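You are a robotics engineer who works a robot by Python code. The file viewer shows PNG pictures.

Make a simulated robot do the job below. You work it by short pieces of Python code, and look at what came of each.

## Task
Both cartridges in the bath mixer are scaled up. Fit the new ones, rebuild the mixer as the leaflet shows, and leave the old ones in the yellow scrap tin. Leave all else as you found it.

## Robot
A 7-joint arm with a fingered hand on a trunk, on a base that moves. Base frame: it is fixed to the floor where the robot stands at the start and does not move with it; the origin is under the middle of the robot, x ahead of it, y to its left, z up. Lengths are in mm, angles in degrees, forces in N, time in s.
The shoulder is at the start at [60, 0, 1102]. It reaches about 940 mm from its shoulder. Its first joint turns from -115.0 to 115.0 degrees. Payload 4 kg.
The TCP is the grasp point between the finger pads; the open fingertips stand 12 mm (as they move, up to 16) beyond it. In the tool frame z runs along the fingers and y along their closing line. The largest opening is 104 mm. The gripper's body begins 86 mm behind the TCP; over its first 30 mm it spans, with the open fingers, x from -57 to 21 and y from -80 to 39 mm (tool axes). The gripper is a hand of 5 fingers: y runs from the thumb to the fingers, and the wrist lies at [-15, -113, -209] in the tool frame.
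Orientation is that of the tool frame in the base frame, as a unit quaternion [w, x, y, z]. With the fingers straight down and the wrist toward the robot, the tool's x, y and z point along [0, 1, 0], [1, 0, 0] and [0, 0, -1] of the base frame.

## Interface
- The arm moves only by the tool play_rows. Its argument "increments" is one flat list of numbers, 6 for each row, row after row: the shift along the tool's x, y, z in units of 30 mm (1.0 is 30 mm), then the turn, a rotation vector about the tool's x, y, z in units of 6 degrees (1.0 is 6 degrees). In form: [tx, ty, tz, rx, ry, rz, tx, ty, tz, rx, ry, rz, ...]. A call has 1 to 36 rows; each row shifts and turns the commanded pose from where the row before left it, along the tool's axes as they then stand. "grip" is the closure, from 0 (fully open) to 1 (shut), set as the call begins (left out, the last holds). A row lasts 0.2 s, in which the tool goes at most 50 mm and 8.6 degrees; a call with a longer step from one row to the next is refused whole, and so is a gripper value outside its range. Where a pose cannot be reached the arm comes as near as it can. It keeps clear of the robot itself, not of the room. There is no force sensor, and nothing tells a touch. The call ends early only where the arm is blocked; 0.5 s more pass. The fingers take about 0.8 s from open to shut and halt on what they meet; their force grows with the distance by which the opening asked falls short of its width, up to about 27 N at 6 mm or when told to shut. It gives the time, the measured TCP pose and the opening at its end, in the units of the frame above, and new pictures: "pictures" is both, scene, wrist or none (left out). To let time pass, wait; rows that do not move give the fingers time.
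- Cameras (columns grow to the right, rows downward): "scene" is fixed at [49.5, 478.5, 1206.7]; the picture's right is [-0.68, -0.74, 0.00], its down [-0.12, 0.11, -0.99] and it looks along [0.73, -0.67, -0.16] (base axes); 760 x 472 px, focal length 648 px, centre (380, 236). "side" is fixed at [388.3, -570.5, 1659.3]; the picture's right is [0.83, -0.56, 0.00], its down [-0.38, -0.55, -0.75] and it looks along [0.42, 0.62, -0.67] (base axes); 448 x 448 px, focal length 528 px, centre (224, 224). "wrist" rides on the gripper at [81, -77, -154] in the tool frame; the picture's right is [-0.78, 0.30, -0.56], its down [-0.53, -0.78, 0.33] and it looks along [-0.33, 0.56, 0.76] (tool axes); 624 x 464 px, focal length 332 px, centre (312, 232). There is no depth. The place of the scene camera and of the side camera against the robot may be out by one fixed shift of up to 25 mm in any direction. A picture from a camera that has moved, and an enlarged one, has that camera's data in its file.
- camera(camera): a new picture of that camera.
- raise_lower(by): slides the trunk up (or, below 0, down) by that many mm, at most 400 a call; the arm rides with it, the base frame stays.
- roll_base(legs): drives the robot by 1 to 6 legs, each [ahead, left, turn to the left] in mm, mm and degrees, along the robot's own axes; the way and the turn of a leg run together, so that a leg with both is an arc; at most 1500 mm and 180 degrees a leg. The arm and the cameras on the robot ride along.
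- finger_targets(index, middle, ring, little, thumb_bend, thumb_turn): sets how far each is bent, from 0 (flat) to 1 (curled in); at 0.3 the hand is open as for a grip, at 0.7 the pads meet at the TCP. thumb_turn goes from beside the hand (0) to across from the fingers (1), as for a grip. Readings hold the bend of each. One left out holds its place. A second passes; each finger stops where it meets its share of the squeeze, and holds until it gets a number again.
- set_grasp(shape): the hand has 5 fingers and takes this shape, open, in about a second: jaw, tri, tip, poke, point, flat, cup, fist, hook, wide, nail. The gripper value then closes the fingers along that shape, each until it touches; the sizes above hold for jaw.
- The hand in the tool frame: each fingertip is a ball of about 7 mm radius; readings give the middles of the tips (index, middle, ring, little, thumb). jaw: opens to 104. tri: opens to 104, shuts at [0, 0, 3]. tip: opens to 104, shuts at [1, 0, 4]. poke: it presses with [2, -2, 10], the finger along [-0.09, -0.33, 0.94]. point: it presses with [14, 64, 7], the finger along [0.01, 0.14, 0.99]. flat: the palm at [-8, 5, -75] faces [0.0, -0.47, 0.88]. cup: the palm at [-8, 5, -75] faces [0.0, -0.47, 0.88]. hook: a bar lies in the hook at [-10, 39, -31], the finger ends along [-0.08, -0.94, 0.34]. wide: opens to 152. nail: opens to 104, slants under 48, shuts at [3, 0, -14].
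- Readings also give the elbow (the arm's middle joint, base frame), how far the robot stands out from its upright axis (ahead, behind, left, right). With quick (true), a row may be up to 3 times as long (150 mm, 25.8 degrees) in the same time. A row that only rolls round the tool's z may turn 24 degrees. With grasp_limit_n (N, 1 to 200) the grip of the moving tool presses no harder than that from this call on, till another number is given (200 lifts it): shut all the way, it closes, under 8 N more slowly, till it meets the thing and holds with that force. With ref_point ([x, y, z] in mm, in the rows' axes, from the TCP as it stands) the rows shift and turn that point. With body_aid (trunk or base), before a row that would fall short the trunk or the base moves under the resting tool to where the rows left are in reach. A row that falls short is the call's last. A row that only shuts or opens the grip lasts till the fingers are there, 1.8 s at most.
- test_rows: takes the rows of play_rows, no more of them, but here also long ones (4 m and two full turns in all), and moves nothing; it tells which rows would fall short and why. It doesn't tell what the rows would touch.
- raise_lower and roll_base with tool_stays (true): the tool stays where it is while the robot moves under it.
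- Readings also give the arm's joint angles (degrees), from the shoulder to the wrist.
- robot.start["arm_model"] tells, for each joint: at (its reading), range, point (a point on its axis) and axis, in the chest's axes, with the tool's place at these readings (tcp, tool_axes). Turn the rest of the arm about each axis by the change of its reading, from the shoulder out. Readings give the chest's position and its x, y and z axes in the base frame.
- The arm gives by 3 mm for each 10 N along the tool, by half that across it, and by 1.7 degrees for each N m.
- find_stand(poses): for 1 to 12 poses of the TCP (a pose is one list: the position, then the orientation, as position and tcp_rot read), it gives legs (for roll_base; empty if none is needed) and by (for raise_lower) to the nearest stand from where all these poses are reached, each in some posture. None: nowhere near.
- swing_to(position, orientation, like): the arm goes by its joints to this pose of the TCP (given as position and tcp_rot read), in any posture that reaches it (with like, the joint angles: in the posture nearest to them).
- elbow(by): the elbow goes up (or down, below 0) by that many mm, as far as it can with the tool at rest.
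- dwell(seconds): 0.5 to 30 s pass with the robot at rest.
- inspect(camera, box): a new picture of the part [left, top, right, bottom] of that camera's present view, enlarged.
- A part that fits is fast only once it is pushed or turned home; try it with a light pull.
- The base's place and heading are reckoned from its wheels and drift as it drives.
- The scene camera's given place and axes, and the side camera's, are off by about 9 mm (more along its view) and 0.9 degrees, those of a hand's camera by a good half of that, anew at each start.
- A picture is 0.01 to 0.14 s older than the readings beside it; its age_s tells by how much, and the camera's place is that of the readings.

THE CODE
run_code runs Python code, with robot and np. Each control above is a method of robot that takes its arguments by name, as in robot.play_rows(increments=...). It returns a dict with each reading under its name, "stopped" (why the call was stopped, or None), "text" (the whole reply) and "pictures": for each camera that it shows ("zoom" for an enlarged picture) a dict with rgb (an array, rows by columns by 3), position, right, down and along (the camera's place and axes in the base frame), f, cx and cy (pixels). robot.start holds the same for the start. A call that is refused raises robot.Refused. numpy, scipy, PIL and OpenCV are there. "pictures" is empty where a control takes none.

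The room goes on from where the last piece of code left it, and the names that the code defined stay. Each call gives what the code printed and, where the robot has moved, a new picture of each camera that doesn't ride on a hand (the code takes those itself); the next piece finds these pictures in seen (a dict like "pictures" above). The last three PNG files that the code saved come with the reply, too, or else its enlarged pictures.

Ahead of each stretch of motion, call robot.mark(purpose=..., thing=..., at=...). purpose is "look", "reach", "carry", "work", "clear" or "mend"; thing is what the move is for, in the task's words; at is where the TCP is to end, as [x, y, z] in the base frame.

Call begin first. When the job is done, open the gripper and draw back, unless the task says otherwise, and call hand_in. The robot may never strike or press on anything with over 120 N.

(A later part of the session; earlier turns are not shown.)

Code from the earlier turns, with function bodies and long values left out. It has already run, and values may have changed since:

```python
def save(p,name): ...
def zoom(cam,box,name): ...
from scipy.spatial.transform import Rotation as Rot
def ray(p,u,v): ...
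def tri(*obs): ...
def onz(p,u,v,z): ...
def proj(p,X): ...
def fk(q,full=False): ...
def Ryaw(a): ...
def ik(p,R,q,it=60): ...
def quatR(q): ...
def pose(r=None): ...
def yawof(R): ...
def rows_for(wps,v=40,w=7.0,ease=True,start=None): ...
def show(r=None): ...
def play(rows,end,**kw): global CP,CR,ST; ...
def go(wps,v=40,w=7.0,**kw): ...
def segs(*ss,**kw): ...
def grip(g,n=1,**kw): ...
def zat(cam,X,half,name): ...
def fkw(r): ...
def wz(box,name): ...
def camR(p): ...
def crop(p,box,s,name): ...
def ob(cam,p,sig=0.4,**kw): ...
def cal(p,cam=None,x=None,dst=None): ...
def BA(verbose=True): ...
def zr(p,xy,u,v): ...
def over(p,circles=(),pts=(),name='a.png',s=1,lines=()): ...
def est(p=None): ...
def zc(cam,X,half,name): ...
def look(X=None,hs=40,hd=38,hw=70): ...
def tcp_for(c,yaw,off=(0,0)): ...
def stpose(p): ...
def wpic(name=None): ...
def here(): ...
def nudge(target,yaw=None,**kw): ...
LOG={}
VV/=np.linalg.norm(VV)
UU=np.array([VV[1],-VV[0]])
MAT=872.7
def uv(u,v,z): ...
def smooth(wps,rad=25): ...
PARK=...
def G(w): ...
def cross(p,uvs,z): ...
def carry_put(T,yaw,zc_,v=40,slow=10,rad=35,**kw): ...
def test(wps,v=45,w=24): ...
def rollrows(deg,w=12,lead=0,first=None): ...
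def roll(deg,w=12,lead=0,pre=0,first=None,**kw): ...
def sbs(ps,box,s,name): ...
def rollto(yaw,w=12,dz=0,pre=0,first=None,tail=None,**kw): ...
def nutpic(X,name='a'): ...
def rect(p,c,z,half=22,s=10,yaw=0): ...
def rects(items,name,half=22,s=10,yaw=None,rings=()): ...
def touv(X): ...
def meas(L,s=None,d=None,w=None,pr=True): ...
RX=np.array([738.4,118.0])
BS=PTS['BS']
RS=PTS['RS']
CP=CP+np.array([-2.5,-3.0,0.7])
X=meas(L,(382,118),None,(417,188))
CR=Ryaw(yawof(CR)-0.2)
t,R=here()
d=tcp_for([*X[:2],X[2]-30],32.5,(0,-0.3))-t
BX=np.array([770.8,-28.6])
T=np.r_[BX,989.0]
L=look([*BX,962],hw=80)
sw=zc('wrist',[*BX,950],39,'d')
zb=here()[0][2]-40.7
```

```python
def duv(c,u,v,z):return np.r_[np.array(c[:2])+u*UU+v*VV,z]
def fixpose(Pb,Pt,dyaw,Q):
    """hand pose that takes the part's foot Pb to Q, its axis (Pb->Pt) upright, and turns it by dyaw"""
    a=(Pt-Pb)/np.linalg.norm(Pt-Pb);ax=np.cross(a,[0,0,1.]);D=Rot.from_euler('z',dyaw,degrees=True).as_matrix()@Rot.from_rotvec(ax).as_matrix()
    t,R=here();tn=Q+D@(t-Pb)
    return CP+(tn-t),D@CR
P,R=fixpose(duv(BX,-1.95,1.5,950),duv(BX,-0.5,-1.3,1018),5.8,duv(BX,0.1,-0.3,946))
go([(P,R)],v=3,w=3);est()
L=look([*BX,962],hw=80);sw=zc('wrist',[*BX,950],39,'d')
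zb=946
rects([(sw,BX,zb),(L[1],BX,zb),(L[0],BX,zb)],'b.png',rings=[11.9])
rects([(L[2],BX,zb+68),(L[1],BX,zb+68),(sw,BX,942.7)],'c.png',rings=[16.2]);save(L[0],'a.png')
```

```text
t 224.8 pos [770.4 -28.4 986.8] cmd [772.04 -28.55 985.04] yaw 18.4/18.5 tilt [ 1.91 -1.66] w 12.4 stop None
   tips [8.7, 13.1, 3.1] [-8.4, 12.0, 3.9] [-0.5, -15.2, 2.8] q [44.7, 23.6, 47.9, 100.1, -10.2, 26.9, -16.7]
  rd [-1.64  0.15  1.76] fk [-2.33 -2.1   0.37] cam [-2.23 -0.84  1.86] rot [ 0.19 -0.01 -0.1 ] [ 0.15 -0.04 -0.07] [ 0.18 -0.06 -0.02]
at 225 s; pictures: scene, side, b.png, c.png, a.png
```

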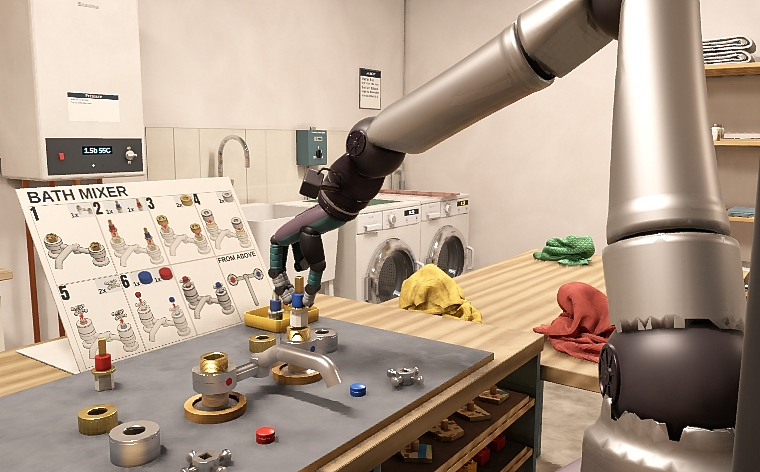

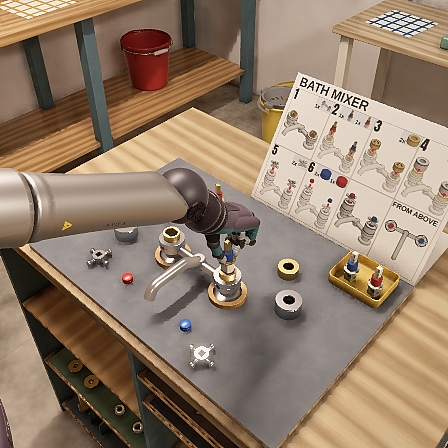

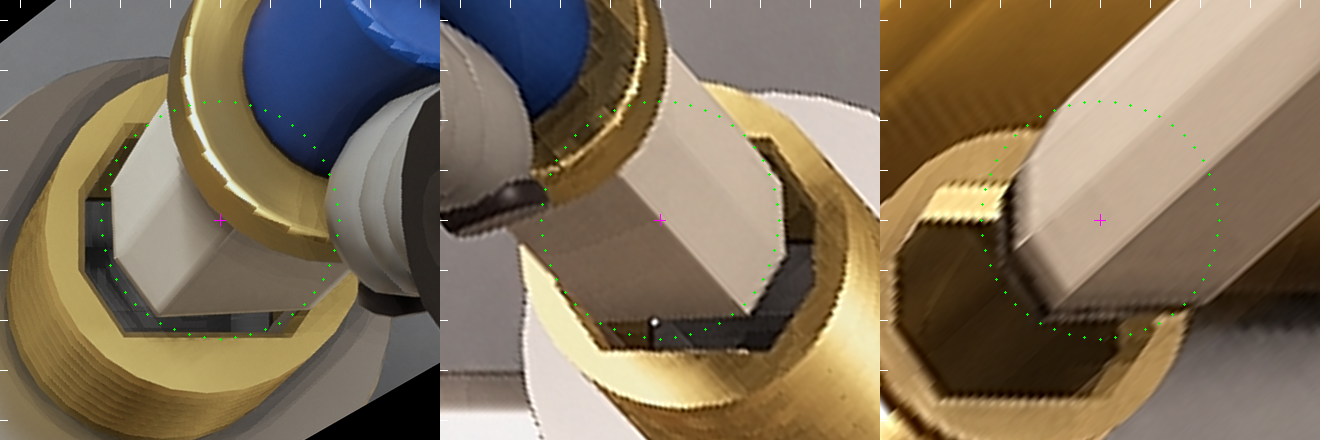

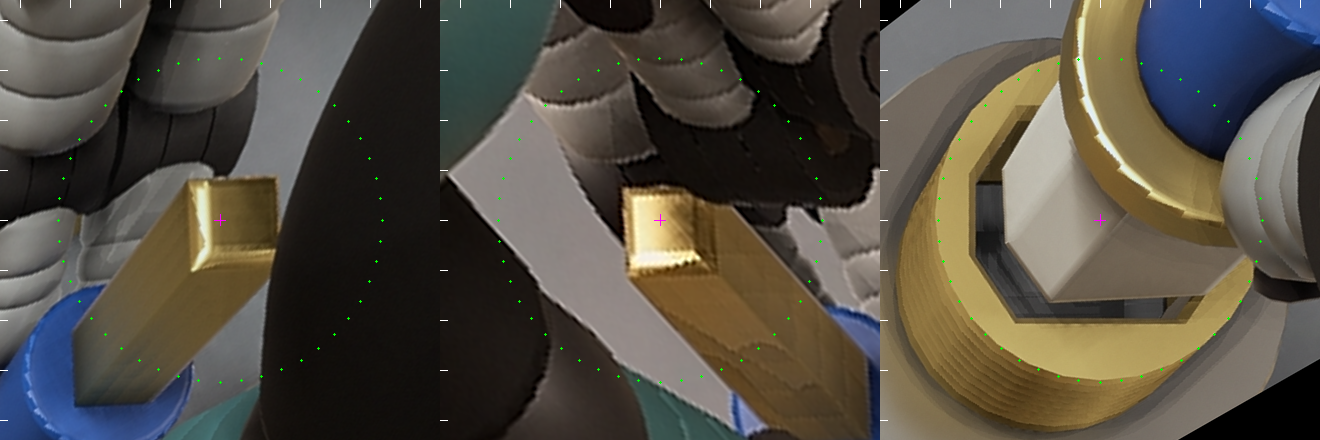

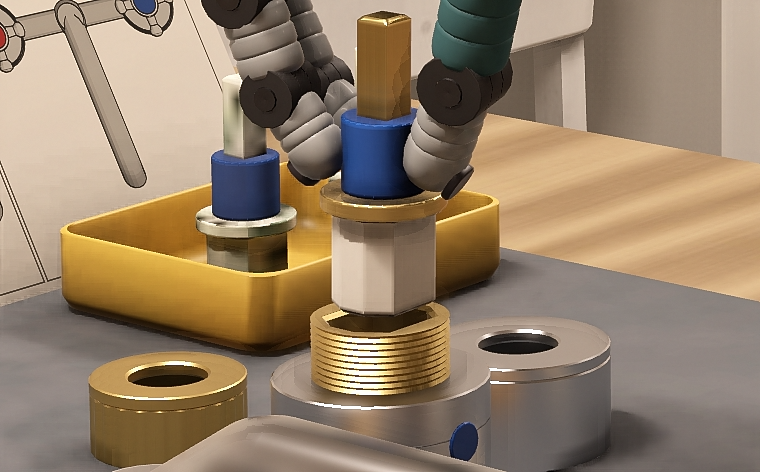

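```python
Dz=Rot.from_euler('z',-2,degrees=True).as_matrix()
P=CP+np.r_[0.8*UU+0.8*VV,0]
segs(([(P-[0,0,1],Dz@CR)],3),([(P-[0,0,10],Dz@CR)],3));est()
L=look([*BX,955],hw=80)
```

```text
t 226.2 pos [769.9 -28.7 974. ] cmd [772.65 -27.6  975.04] yaw 16.7/16.5 tilt [ 1.82 -1.78] w 12.4 stop None
   tips [8.8, 13.1, 2.6] [-8.4, 12.0, 3.9] [-0.5, -15.2, 2.8] q [41.9, 23.7, 44.9, 101.2, -11.8, 24.7, -13.3]
  rd [-2.75 -1.1  -1.04] fk [-2.35 -2.07 -1.29] cam [-2.21 -0.86  0.09] rot [0.13 0.03 0.17] [0.17 0.03 0.07] [ 0.19 -0.01  0.22]
at 226 s; pictures: scene, side, a.png, b.png, c.png
```

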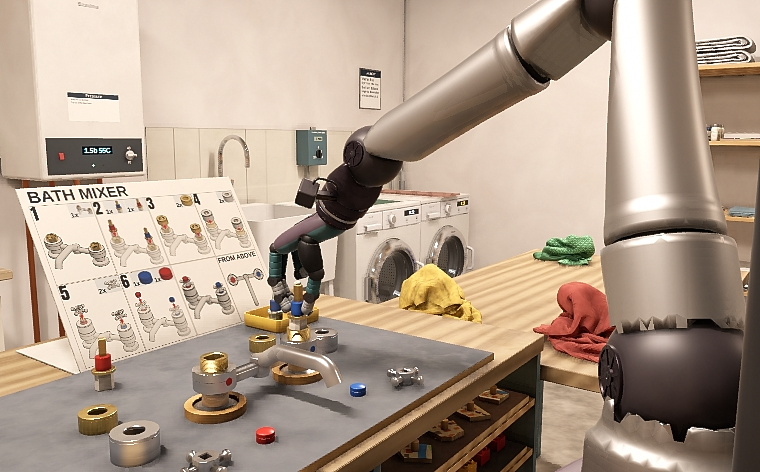

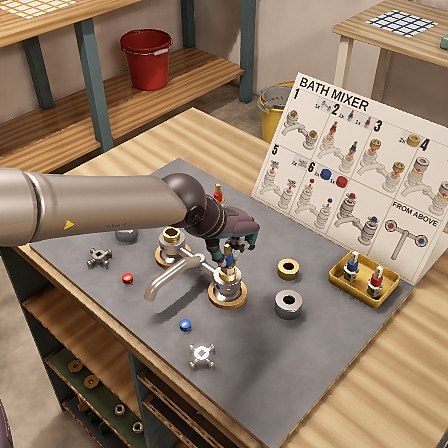

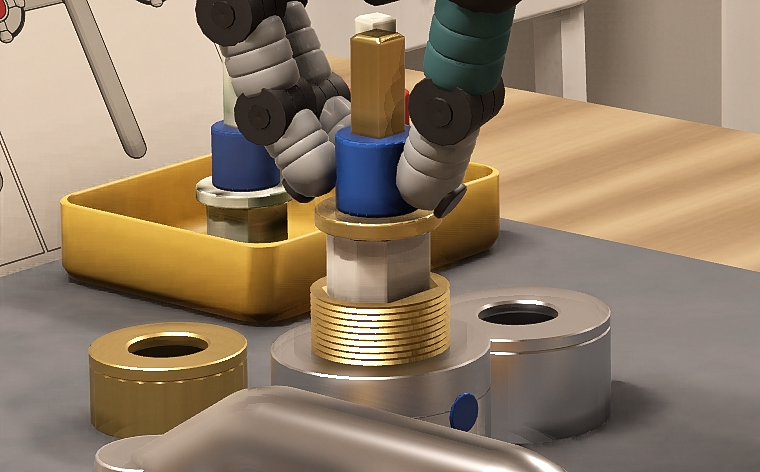

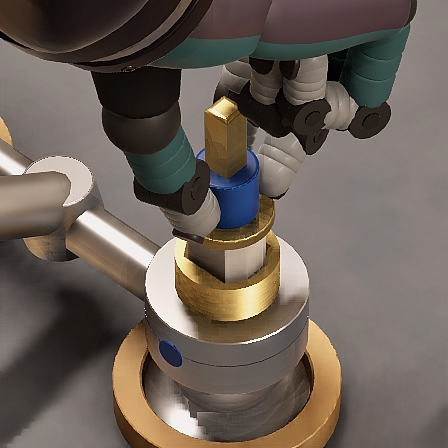

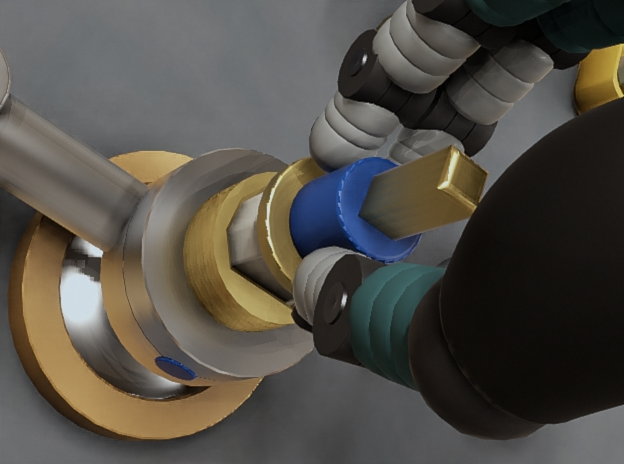

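```python
print([zr(L[0],BX,*x) for x in[(315,209),(336,135)]])
robot.mark(purpose='work',thing='new blue cartridge',at=list(CP-[0,0,18]))
go([(CP-[0,0,18.3],CR)],v=4);est()
L=look([*BX,955],hw=80)
sbs([LOG['bold_pre'][2][0],L[0]],(280,70,480,380),2,'b.png')
```

```text
[(np.float64(962.3), 14.8), (np.float64(980.1), 9.7)]
t 227.6 pos [771.7 -27.8 958.1] cmd [772.65 -27.6  956.74] yaw 16.7/16.5 tilt [ 1.82 -1.78] w 12.4 stop None
   tips [9.4, 11.8, 3.8] [-8.4, 12.0, 3.9] [-0.2, -16.0, 3.3] q [40.5, 25.1, 43.3, 102.2, -12.9, 22.3, -12.7]
  rd [-0.95 -0.2   1.36] fk [-1.61 -1.79  1.  ] cam [ 0.01 -1.15  1.23] rot [0.13 0.03 0.17] [0.26 0.03 0.11] [0.26 0.02 0.05]
at 228 s; pictures: scene, side, a.png, c.png, b.png
```

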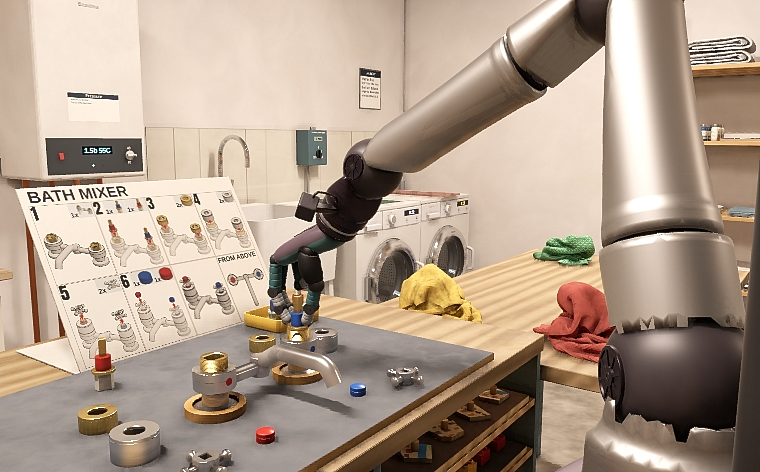

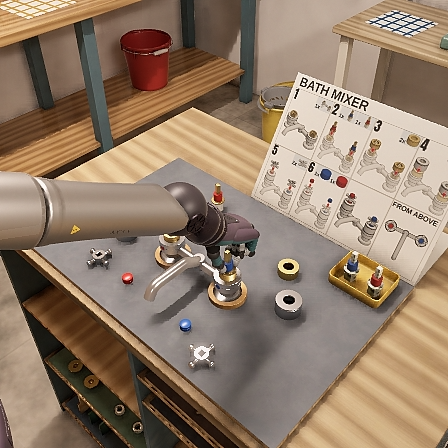

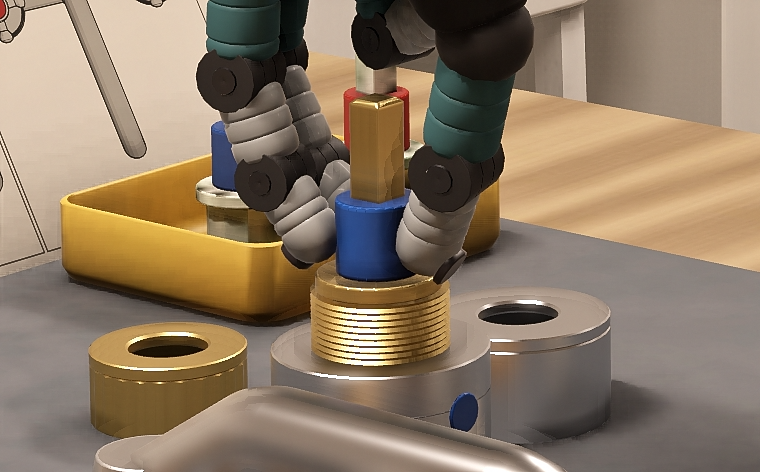

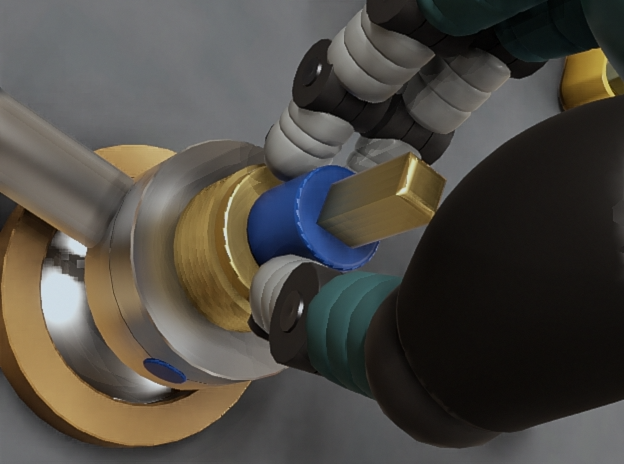

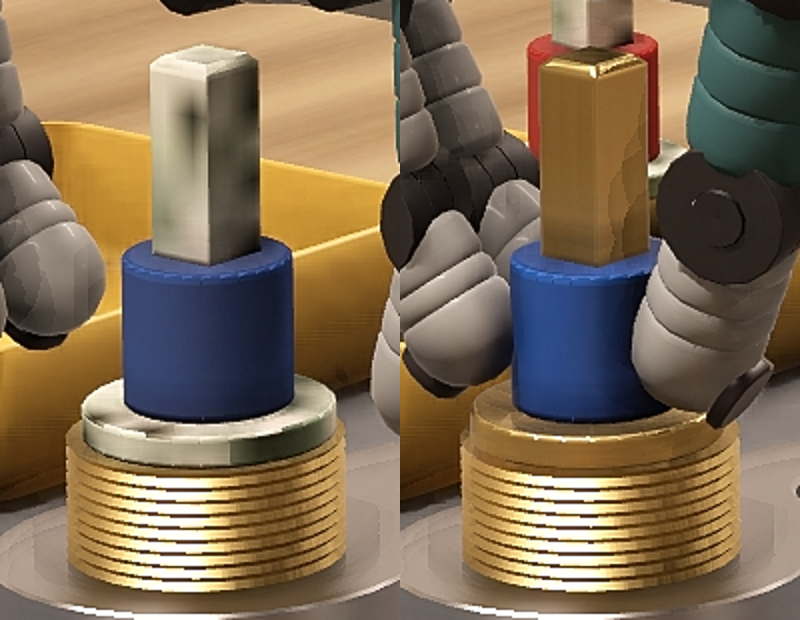

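```python
robot.mark(purpose='clear',thing='new blue cartridge',at=list(CP+[0,0,50]))
grip(G(42))
LOG['bnew_in']=(here(),CP.copy(),look([*BX,955],hw=80))
g=tcp_for([*RS[:2],912.7],-13,(0,-0.3))
robot.mark(purpose='reach',thing='new red cartridge',at=list(g))
BIAS=np.array([-0.3,0.0,0.3])
segs((smooth([(np.r_[CP[:2],1020],14),(np.r_[g[:2]-BIAS[:2],985],-13),(g-BIAS+[0,0,14],-13)],22),40,8.4),([(g-BIAS,-13)],10));est()
L=look([*RS[:2],912],hw=80)
```

```text
t 229.2 pos [771.4 -29.8 956.1] cmd [772.65 -27.6  956.74] yaw 16.7/16.5 tilt [ 1.82 -1.78] w 42.2 stop None
   tips [9.1, 28.6, 5.1] [-9.4, 28.4, 4.0] [0.6, -29.7, 3.5] q [40.4, 25.2, 43.1, 102.3, -13.1, 22.1, -12.7]
t 232.3 pos [900.  193.3 912.8] cmd [901.12 193.34 912.4 ] yaw -12.8/-13.0 tilt [-0.16  0.02] w 42.1 stop None
   tips [9.1, 28.6, 5.1] [-9.4, 28.4, 4.0] [0.6, -29.7, 3.5] q [-16.8, 48.4, 11.6, 64.5, -43.8, 43.8, 61.0]
  rd [-1.12 -0.04  0.4 ] fk [-2.81 -0.12  0.35] cam [-3.35  0.46  0.44] rot [0.02 0.16 0.18] [-0.    0.19  0.26] [0.08 0.12 0.28]
at 232 s; pictures: scene, side, a.png, b.png, c.png
```

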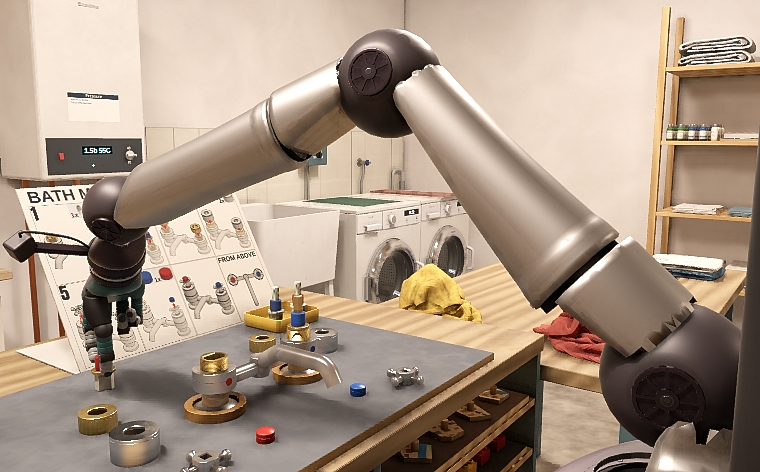

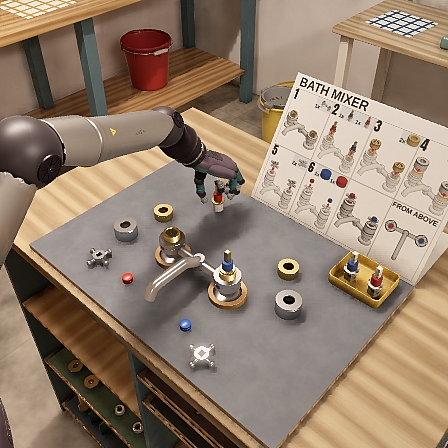

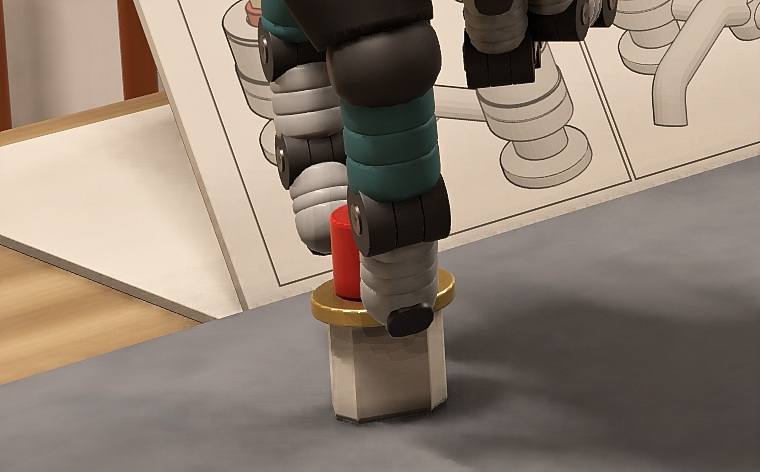

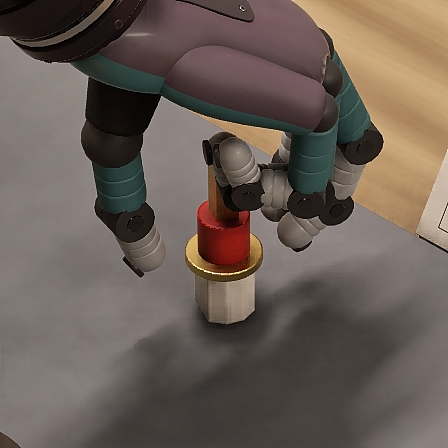

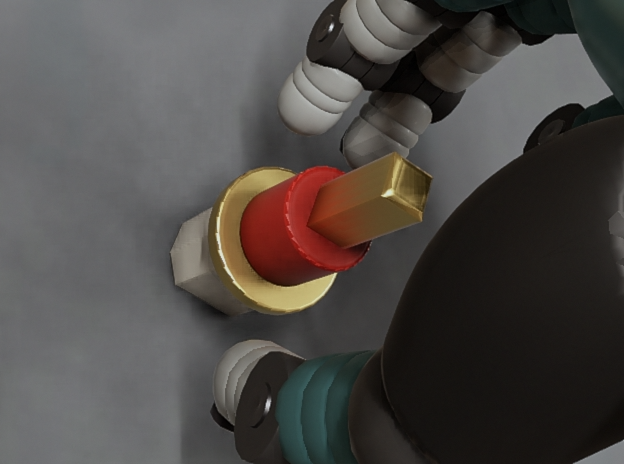

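```python
def wz_(L,u,v,z):
    X=onz(cal(L[2]),u,v,z);t,R=stpose(L[2]);print('X',X,'in tool',R.T@(X-t),'tcp',t);return X
X=wz_(L,410,187,942.7)
t,R=here();d=tcp_for([*X[:2],913],-13,(-0.2,-0.3))-t;print(d)
go([(CP+d,-13)],grip=G(30));est()
grip(1.0,grasp_limit_n=9);est()
L=look([*RS[:2],912],hw=80);LOG['rnew_grip']=(here(),CP.copy(),L);save(L[2],'d.png')
T=np.r_[RX,989.0]-np.array([-0.8,-0.3,0])
robot.mark(purpose='carry',thing='new red cartridge',at=[*RX,959.0])
segs(([(CP+[0,0,10],-13)],10),(smooth([(np.r_[CP[:2],1003],-8),(np.r_[T[:2],1003],12.7),(T,12.7)],25),32,8));est()
L=look([*RX,962],hw=80);sw=zc('wrist',[*RX,950],39,'d')
zb=949
rects([(sw,RX,zb),(L[1],RX,zb),(L[0],RX,zb)],'b.png',rings=[11.9])
rects([(L[2],RX,zb+68),(L[1],RX,zb+68),(sw,RX,942.7)],'c.png',rings=[16.2]);save(L[0],'a.png')
```

```text
X [901.29 193.84 942.7 ] in tool [  0.96   2.36 -29.91] tcp [898.69 193.44 912.8 ]
[2.94 0.53 0.2 ]
t 233.0 pos [901.7 194.2 913.1] cmd [904.05 193.86 912.6 ] yaw -12.7/-13.0 tilt [-0.07  0.09] w 30.8 stop None
   tips [7.4, 20.5, 3.0] [-8.6, 21.4, 2.3] [0.5, -18.6, 1.7] q [-16.8, 48.7, 11.7, 63.6, -43.6, 44.1, 60.6]
  rd [-2.35  0.34  0.5 ] fk [-2.63  0.61  2.56] cam [-3.19  0.66  0.73] rot [0.09 0.07 0.34] [0.11 0.02 0.28] [-0.03  0.2   0.29]
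t 234.7 pos [901.9 194.5 912.9] cmd [904.05 193.86 912.6 ] yaw -12.7/-13.0 tilt [-0.16  0.02] w 12.6 stop None
   tips [8.8, 10.7, 3.1] [-9.3, 14.0, 3.7] [0.5, -14.5, 2.5] q [-16.8, 48.8, 11.7, 63.5, -43.6, 44.2, 60.6]
  rd [-2.15  0.64  0.3 ] fk [-2.48  0.37  1.95] cam [-2.95  0.91  0.54] rot [0.02 0.16 0.34] [0.06 0.09 0.21] [-0.04  0.22  0.28]
t 237.5 pos [735.5 120.1 989.2] cmd [739.2 118.3 989. ] yaw 12.7/12.7 tilt [-0.13 -0.34] w 11.6 stop None
   tips [8.8, 10.7, 3.1] [-9.4, 12.7, 3.9] [0.8, -14.7, 2.7] q [11.0, 16.2, 31.4, 103.3, -24.1, 27.5, 21.8]
  rd [-3.7  1.8  0.2] fk [-3.67  1.59  1.32] cam [-2.    2.35  0.08] rot [-0.34  0.13 -0.04] [-0.29  0.1  -0.04] [-0.49  0.17 -0.04]
at 238 s; pictures: scene, side, b.png, c.png, a.png
```

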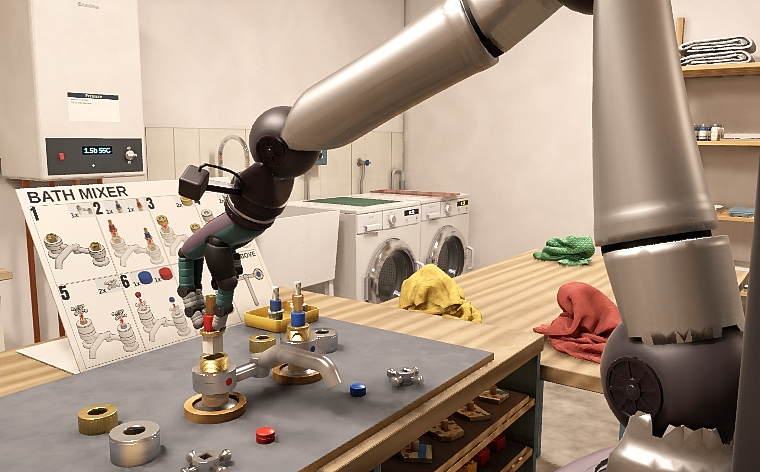

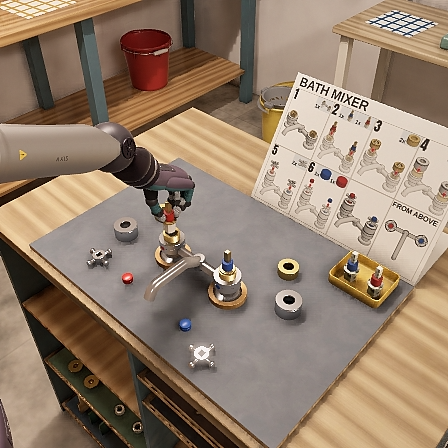

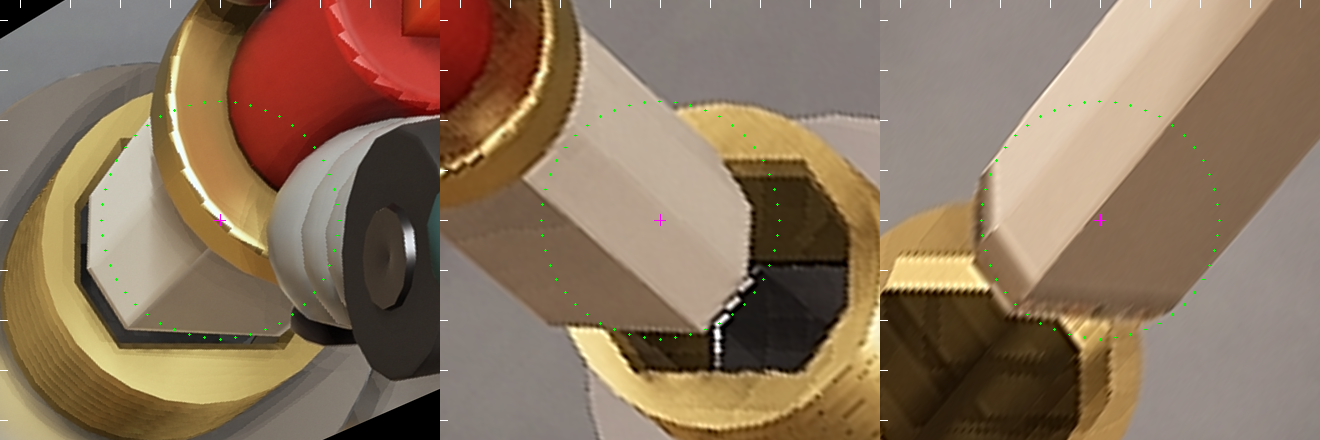

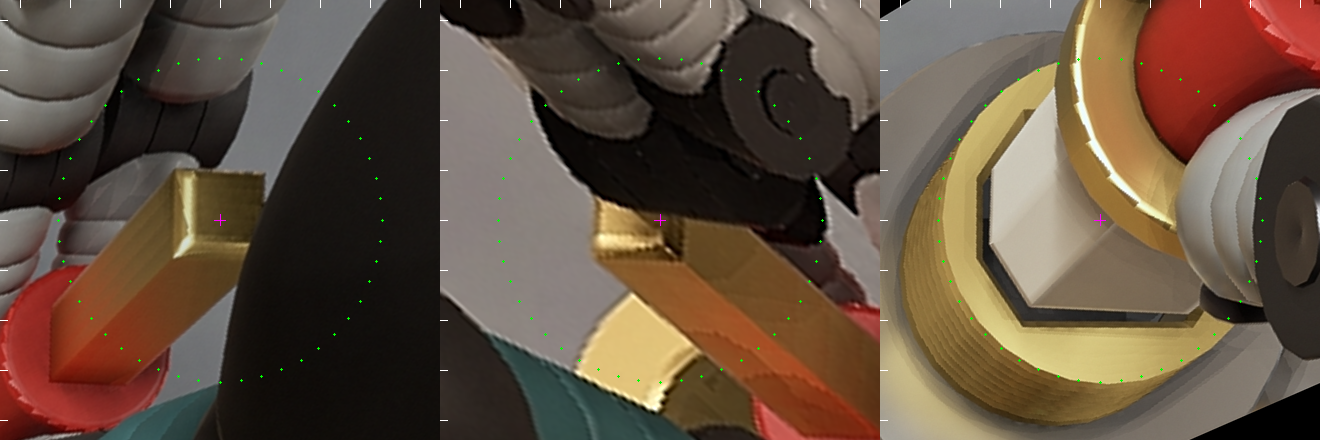

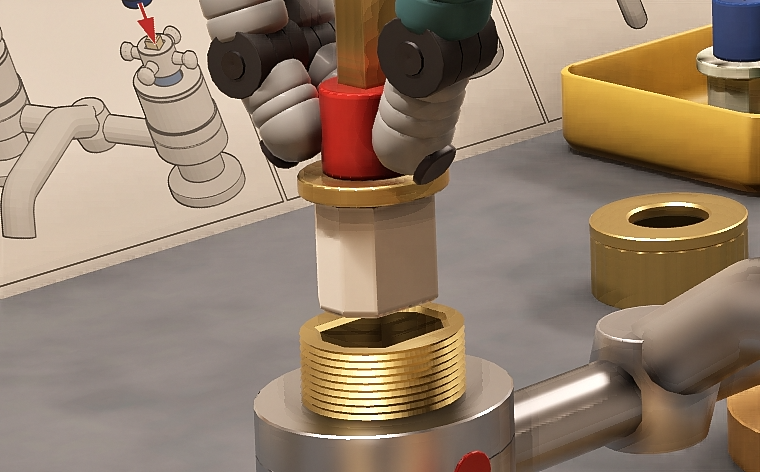

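```python
P,R=fixpose(duv(RX,-2.1,2.5,949.5),duv(RX,-0.1,1.6,1017.5),2.7,duv(RX,0.1,0.2,945.5))
go([(P,R)],v=3,w=3);est()
L=look([*RX,962],hw=80);sw=zc('wrist',[*RX,950],39,'d')
zb=945.5
rects([(sw,RX,zb),(L[1],RX,zb),(L[0],RX,zb)],'b.png',rings=[11.9])
rects([(L[2],RX,zb+68),(L[1],RX,zb+68),(sw,RX,942.7)],'c.png',rings=[16.2]);save(L[0],'a.png')
```

```text
t 238.5 pos [738.8 118.4 984.9] cmd [740.56 116.75 984.99] yaw 15.4/15.4 tilt [ 1.92 -0.31] w 11.0 stop None
   tips [8.8, 12.7, 3.7] [-9.4, 12.7, 3.9] [0.8, -14.7, 2.7] q [13.1, 16.2, 32.6, 105.0, -23.4, 23.7, 18.1]
  rd [-1.76  1.65 -0.09] fk [-3.42  0.7   1.11] cam [-3.01  1.61  0.64] rot [-0.03 -0.1  -0.03] [ 0.04 -0.06 -0.02] [-0.13 -0.09  0.16]
at 238 s; pictures: scene, side, b.png, c.png, a.png
```

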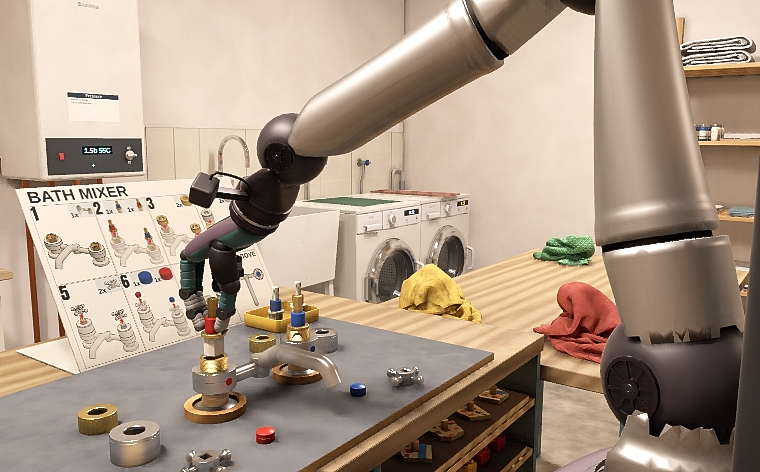

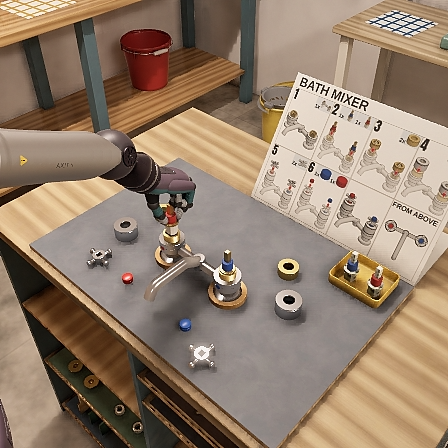

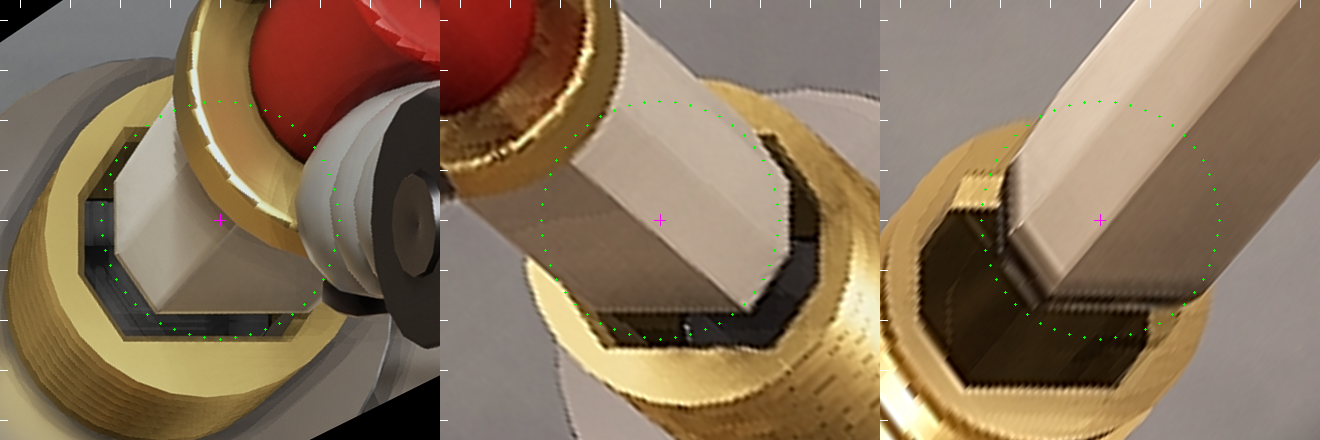

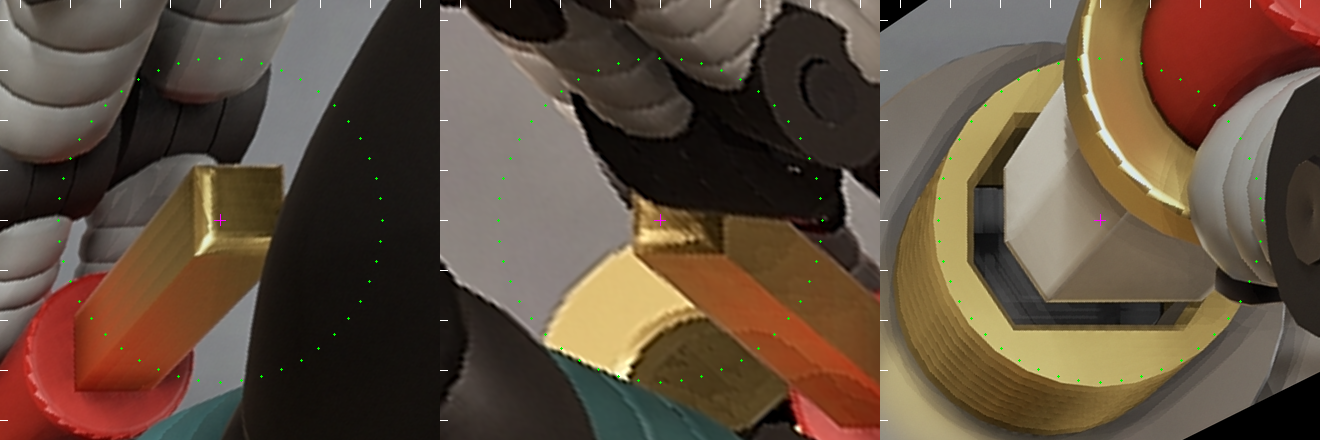

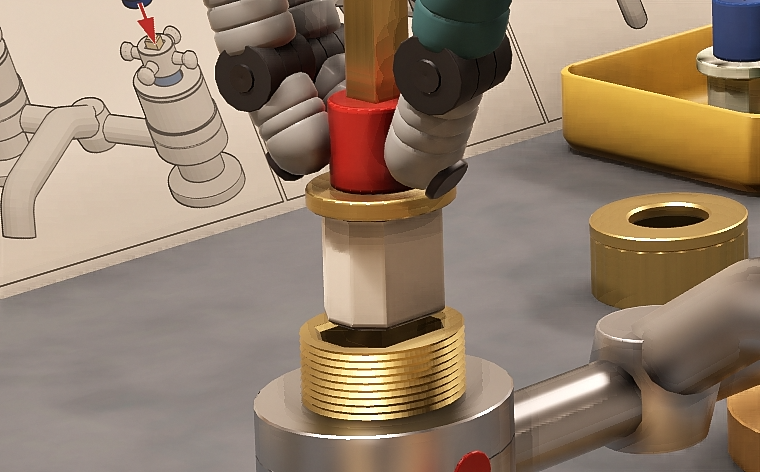

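```python
P=CP+np.r_[-0.2*UU+1.4*VV,0]
segs(([(P-[0,0,0.5],CR)],3),([(P-[0,0,9],CR)],3));est()
L=look([*RX,955],hw=80)
```

```text
t 239.9 pos [739.3 117.9 976.2] cmd [740.06 118.07 975.99] yaw 15.5/15.4 tilt [ 1.92 -0.31] w 11.1 stop None
   tips [9.3, 11.1, 4.2] [-8.7, 11.9, 4.6] [0.8, -14.7, 2.7] q [12.1, 16.9, 31.5, 105.7, -24.7, 22.2, 19.2]
  rd [-0.76 -0.17  0.21] fk [-2.47 -0.32  1.46] cam [-0.98 -0.79  0.77] rot [-0.03 -0.1   0.13] [ 0.03 -0.19  0.13] [ 0.01 -0.2   0.03]
at 240 s; pictures: scene, side, a.png, b.png, c.png
```

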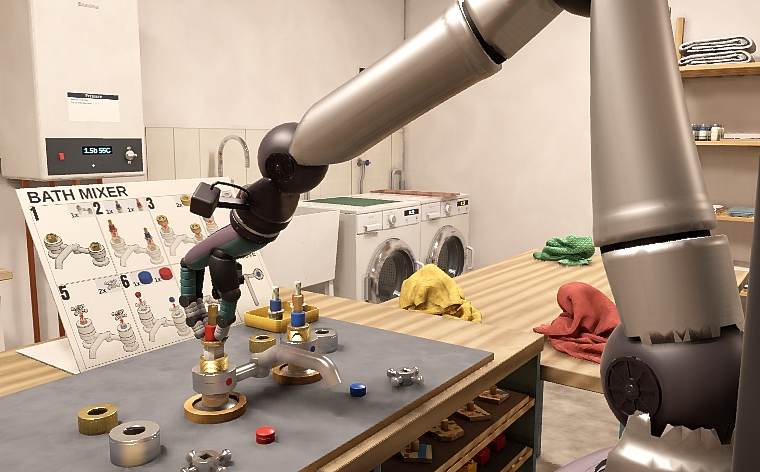

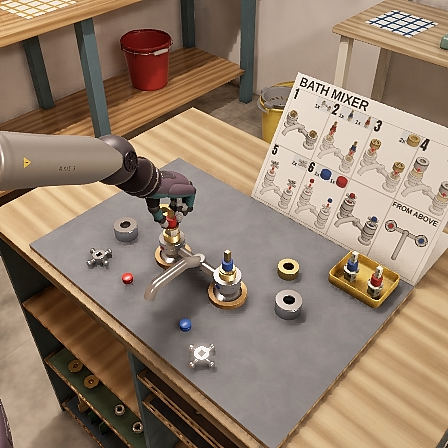

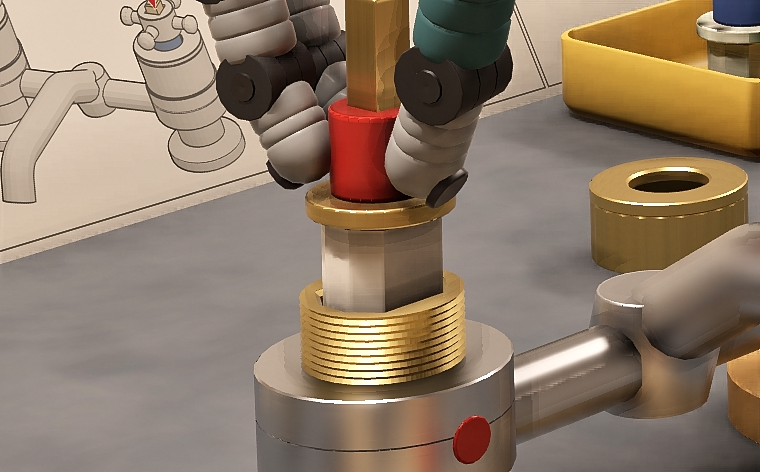

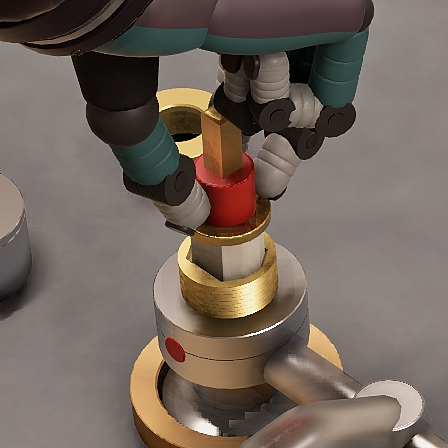

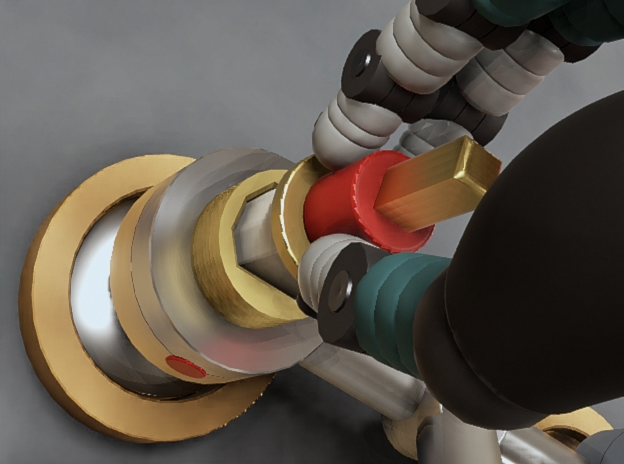

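```python
robot.mark(purpose='work',thing='new red cartridge',at=list(CP-[0,0,19]))
go([(CP-[0,0,19.3],CR)],v=4);est()
robot.mark(purpose='clear',thing='new red cartridge',at=list(CP+[0,0,50]))
grip(G(50))
L=look([*RX,955],hw=80);LOG['rnew_in']=(here(),CP.copy(),L)
print(L[0]['cy'],LOG['rold_pre'][2][0]['cy'])
sbs([LOG['rold_pre'][2][0],L[0]],(280,60,480,400),2,'b.png')
pn=zc('side',PARK['rnut']+[0,0,15],37,'d');pm=zc('scene',PARK['rnut']+[0,0,15],39,'d')
Lf=LOG['rn_free'][2]
rects([(Lf[2],PARK['rnut'],MAT+19.5),(pn,PARK['rnut'],MAT+19.5),(pm,PARK['rnut'],MAT+19.5)],'c.png',half=27,s=8,rings=[21,11])
```

```text
t 241.7 pos [738.1 118.8 957.7] cmd [740.06 118.07 956.69] yaw 15.5/15.4 tilt [ 1.92 -0.31] w 11.0 stop None
   tips [9.3, 11.1, 4.2] [-9.1, 13.1, 3.3] [-0.1, -14.9, 2.9] q [9.5, 18.3, 28.7, 107.0, -27.6, 19.5, 22.2]
  rd [-1.96  0.73  1.01] fk [-2.88  0.2   3.19] cam [-2.34  1.84  2.32] rot [-0.03 -0.1   0.13] [ 0.01 -0.2   0.07] [-0.   -0.15 -0.01]
t 243.4 pos [738.4 118.4 957.2] cmd [740.06 118.07 956.69] yaw 15.4/15.4 tilt [ 1.83 -0.24] w 50.7 stop None
   tips [9.6, 31.4, 3.8] [-9.4, 32.4, 3.7] [-0.2, -32.7, 3.1] q [9.3, 18.4, 28.5, 107.2, -27.7, 19.3, 22.3]
-418.0 -412.1
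at 243 s; pictures: scene, side, b.png, d.png, c.png
```

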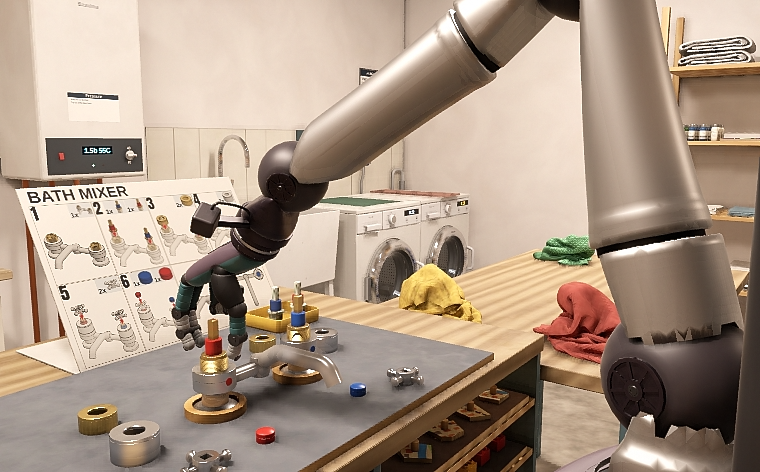

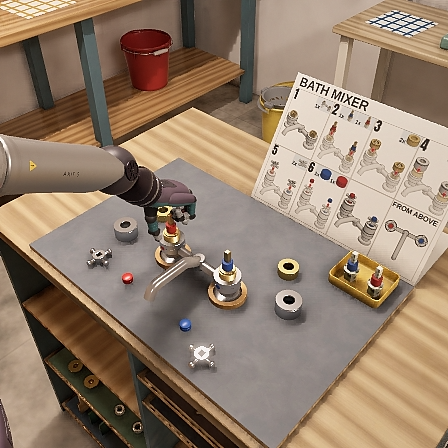

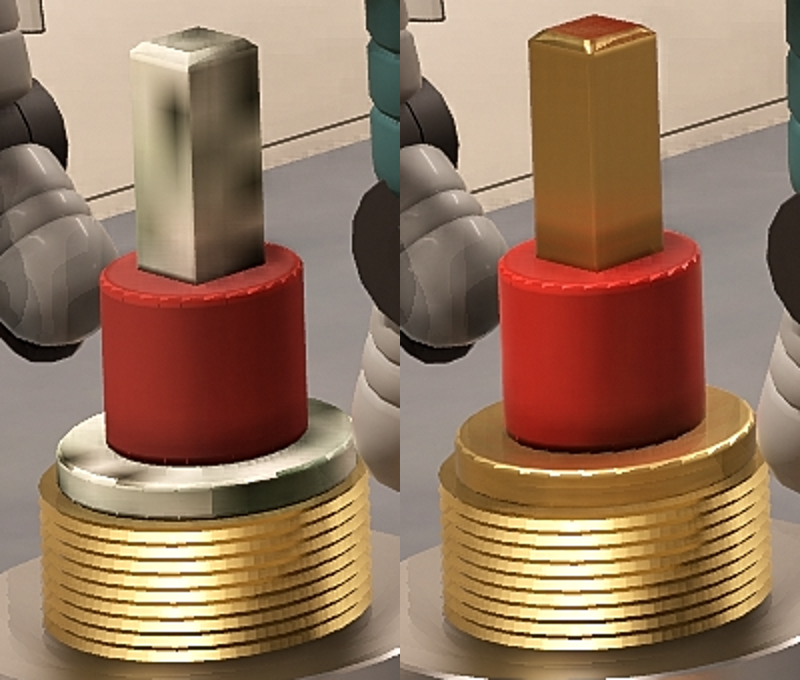

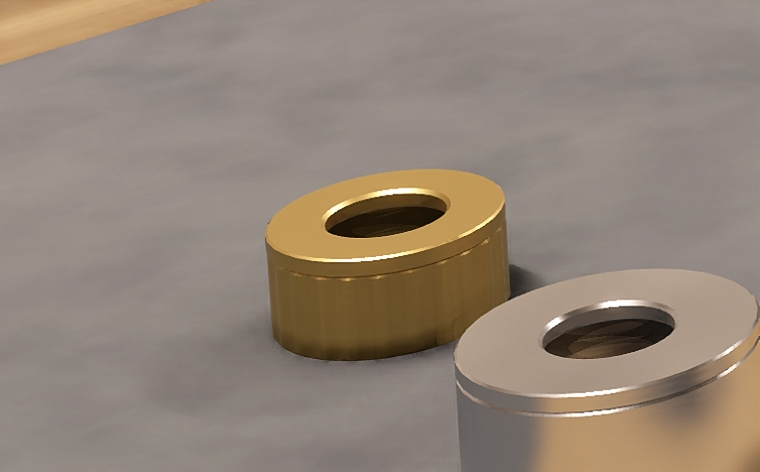

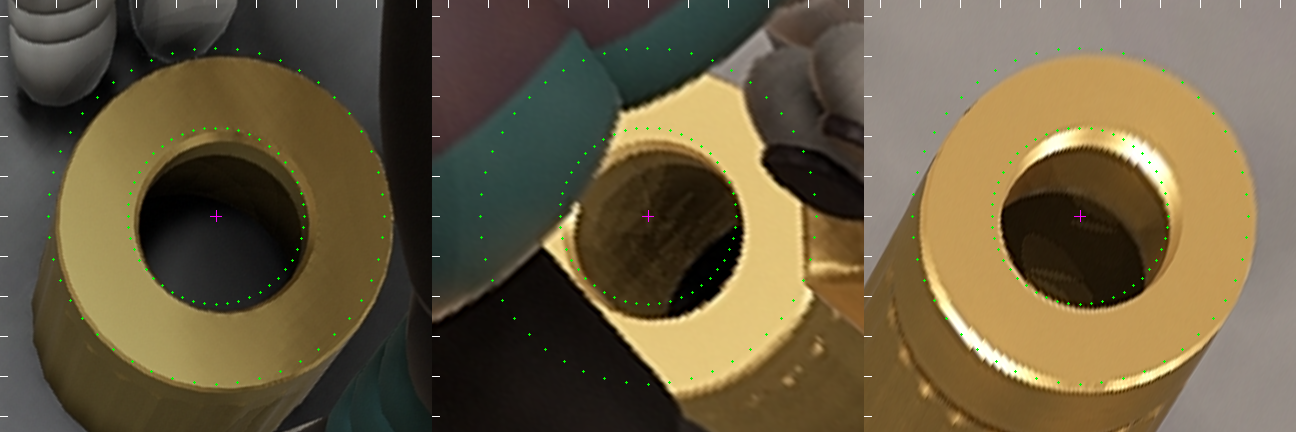

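```python
N=duv(PARK['rnut'],-0.9,-1.1,MAT+15)
BIAS=np.array([-1.8,0.2,0.7])
g=tcp_for(N,38,(0,-0.5))
robot.mark(purpose='reach',thing='red side nut',at=list(g))
segs((smooth([(np.r_[CP[:2],1018],16),(np.r_[g[:2]-BIAS[:2],1005],34),(g-BIAS+[0,0,30],38)],25),40,8.4),([(g-BIAS,38)],15),grip=G(60));est()
L=look(N,hw=85)
rects([(L[2],N,MAT+19.5),(L[1],N,MAT+19.5),(L[0],N,MAT+19.5)],'b.png',half=27,s=8,rings=[21,11]);print(here()[0]-N)
```

```text
t 246.2 pos [787.7 240.9 886.6] cmd [788.77 240.79 887.  ] yaw 37.9/38.0 tilt [-0.2  -0.16] w 58.0 stop None
   tips [8.8, 37.9, 4.6] [-8.5, 37.2, 4.4] [-0.2, -38.2, 3.3] q [2.0, 41.9, 35.2, 88.6, -31.2, 21.5, 6.2]
  rd [-1.07  0.11 -0.4 ] fk [-3.03  1.61 -0.8 ] cam [-1.49  2.11  1.07] rot [-0.16  0.2  -0.1 ] [-0.14  0.32 -0.04] [-0.14  0.24 -0.11]
[ 0.33  1.38 -0.74]
at 246 s; pictures: scene, side, a.png, c.png, b.png
```

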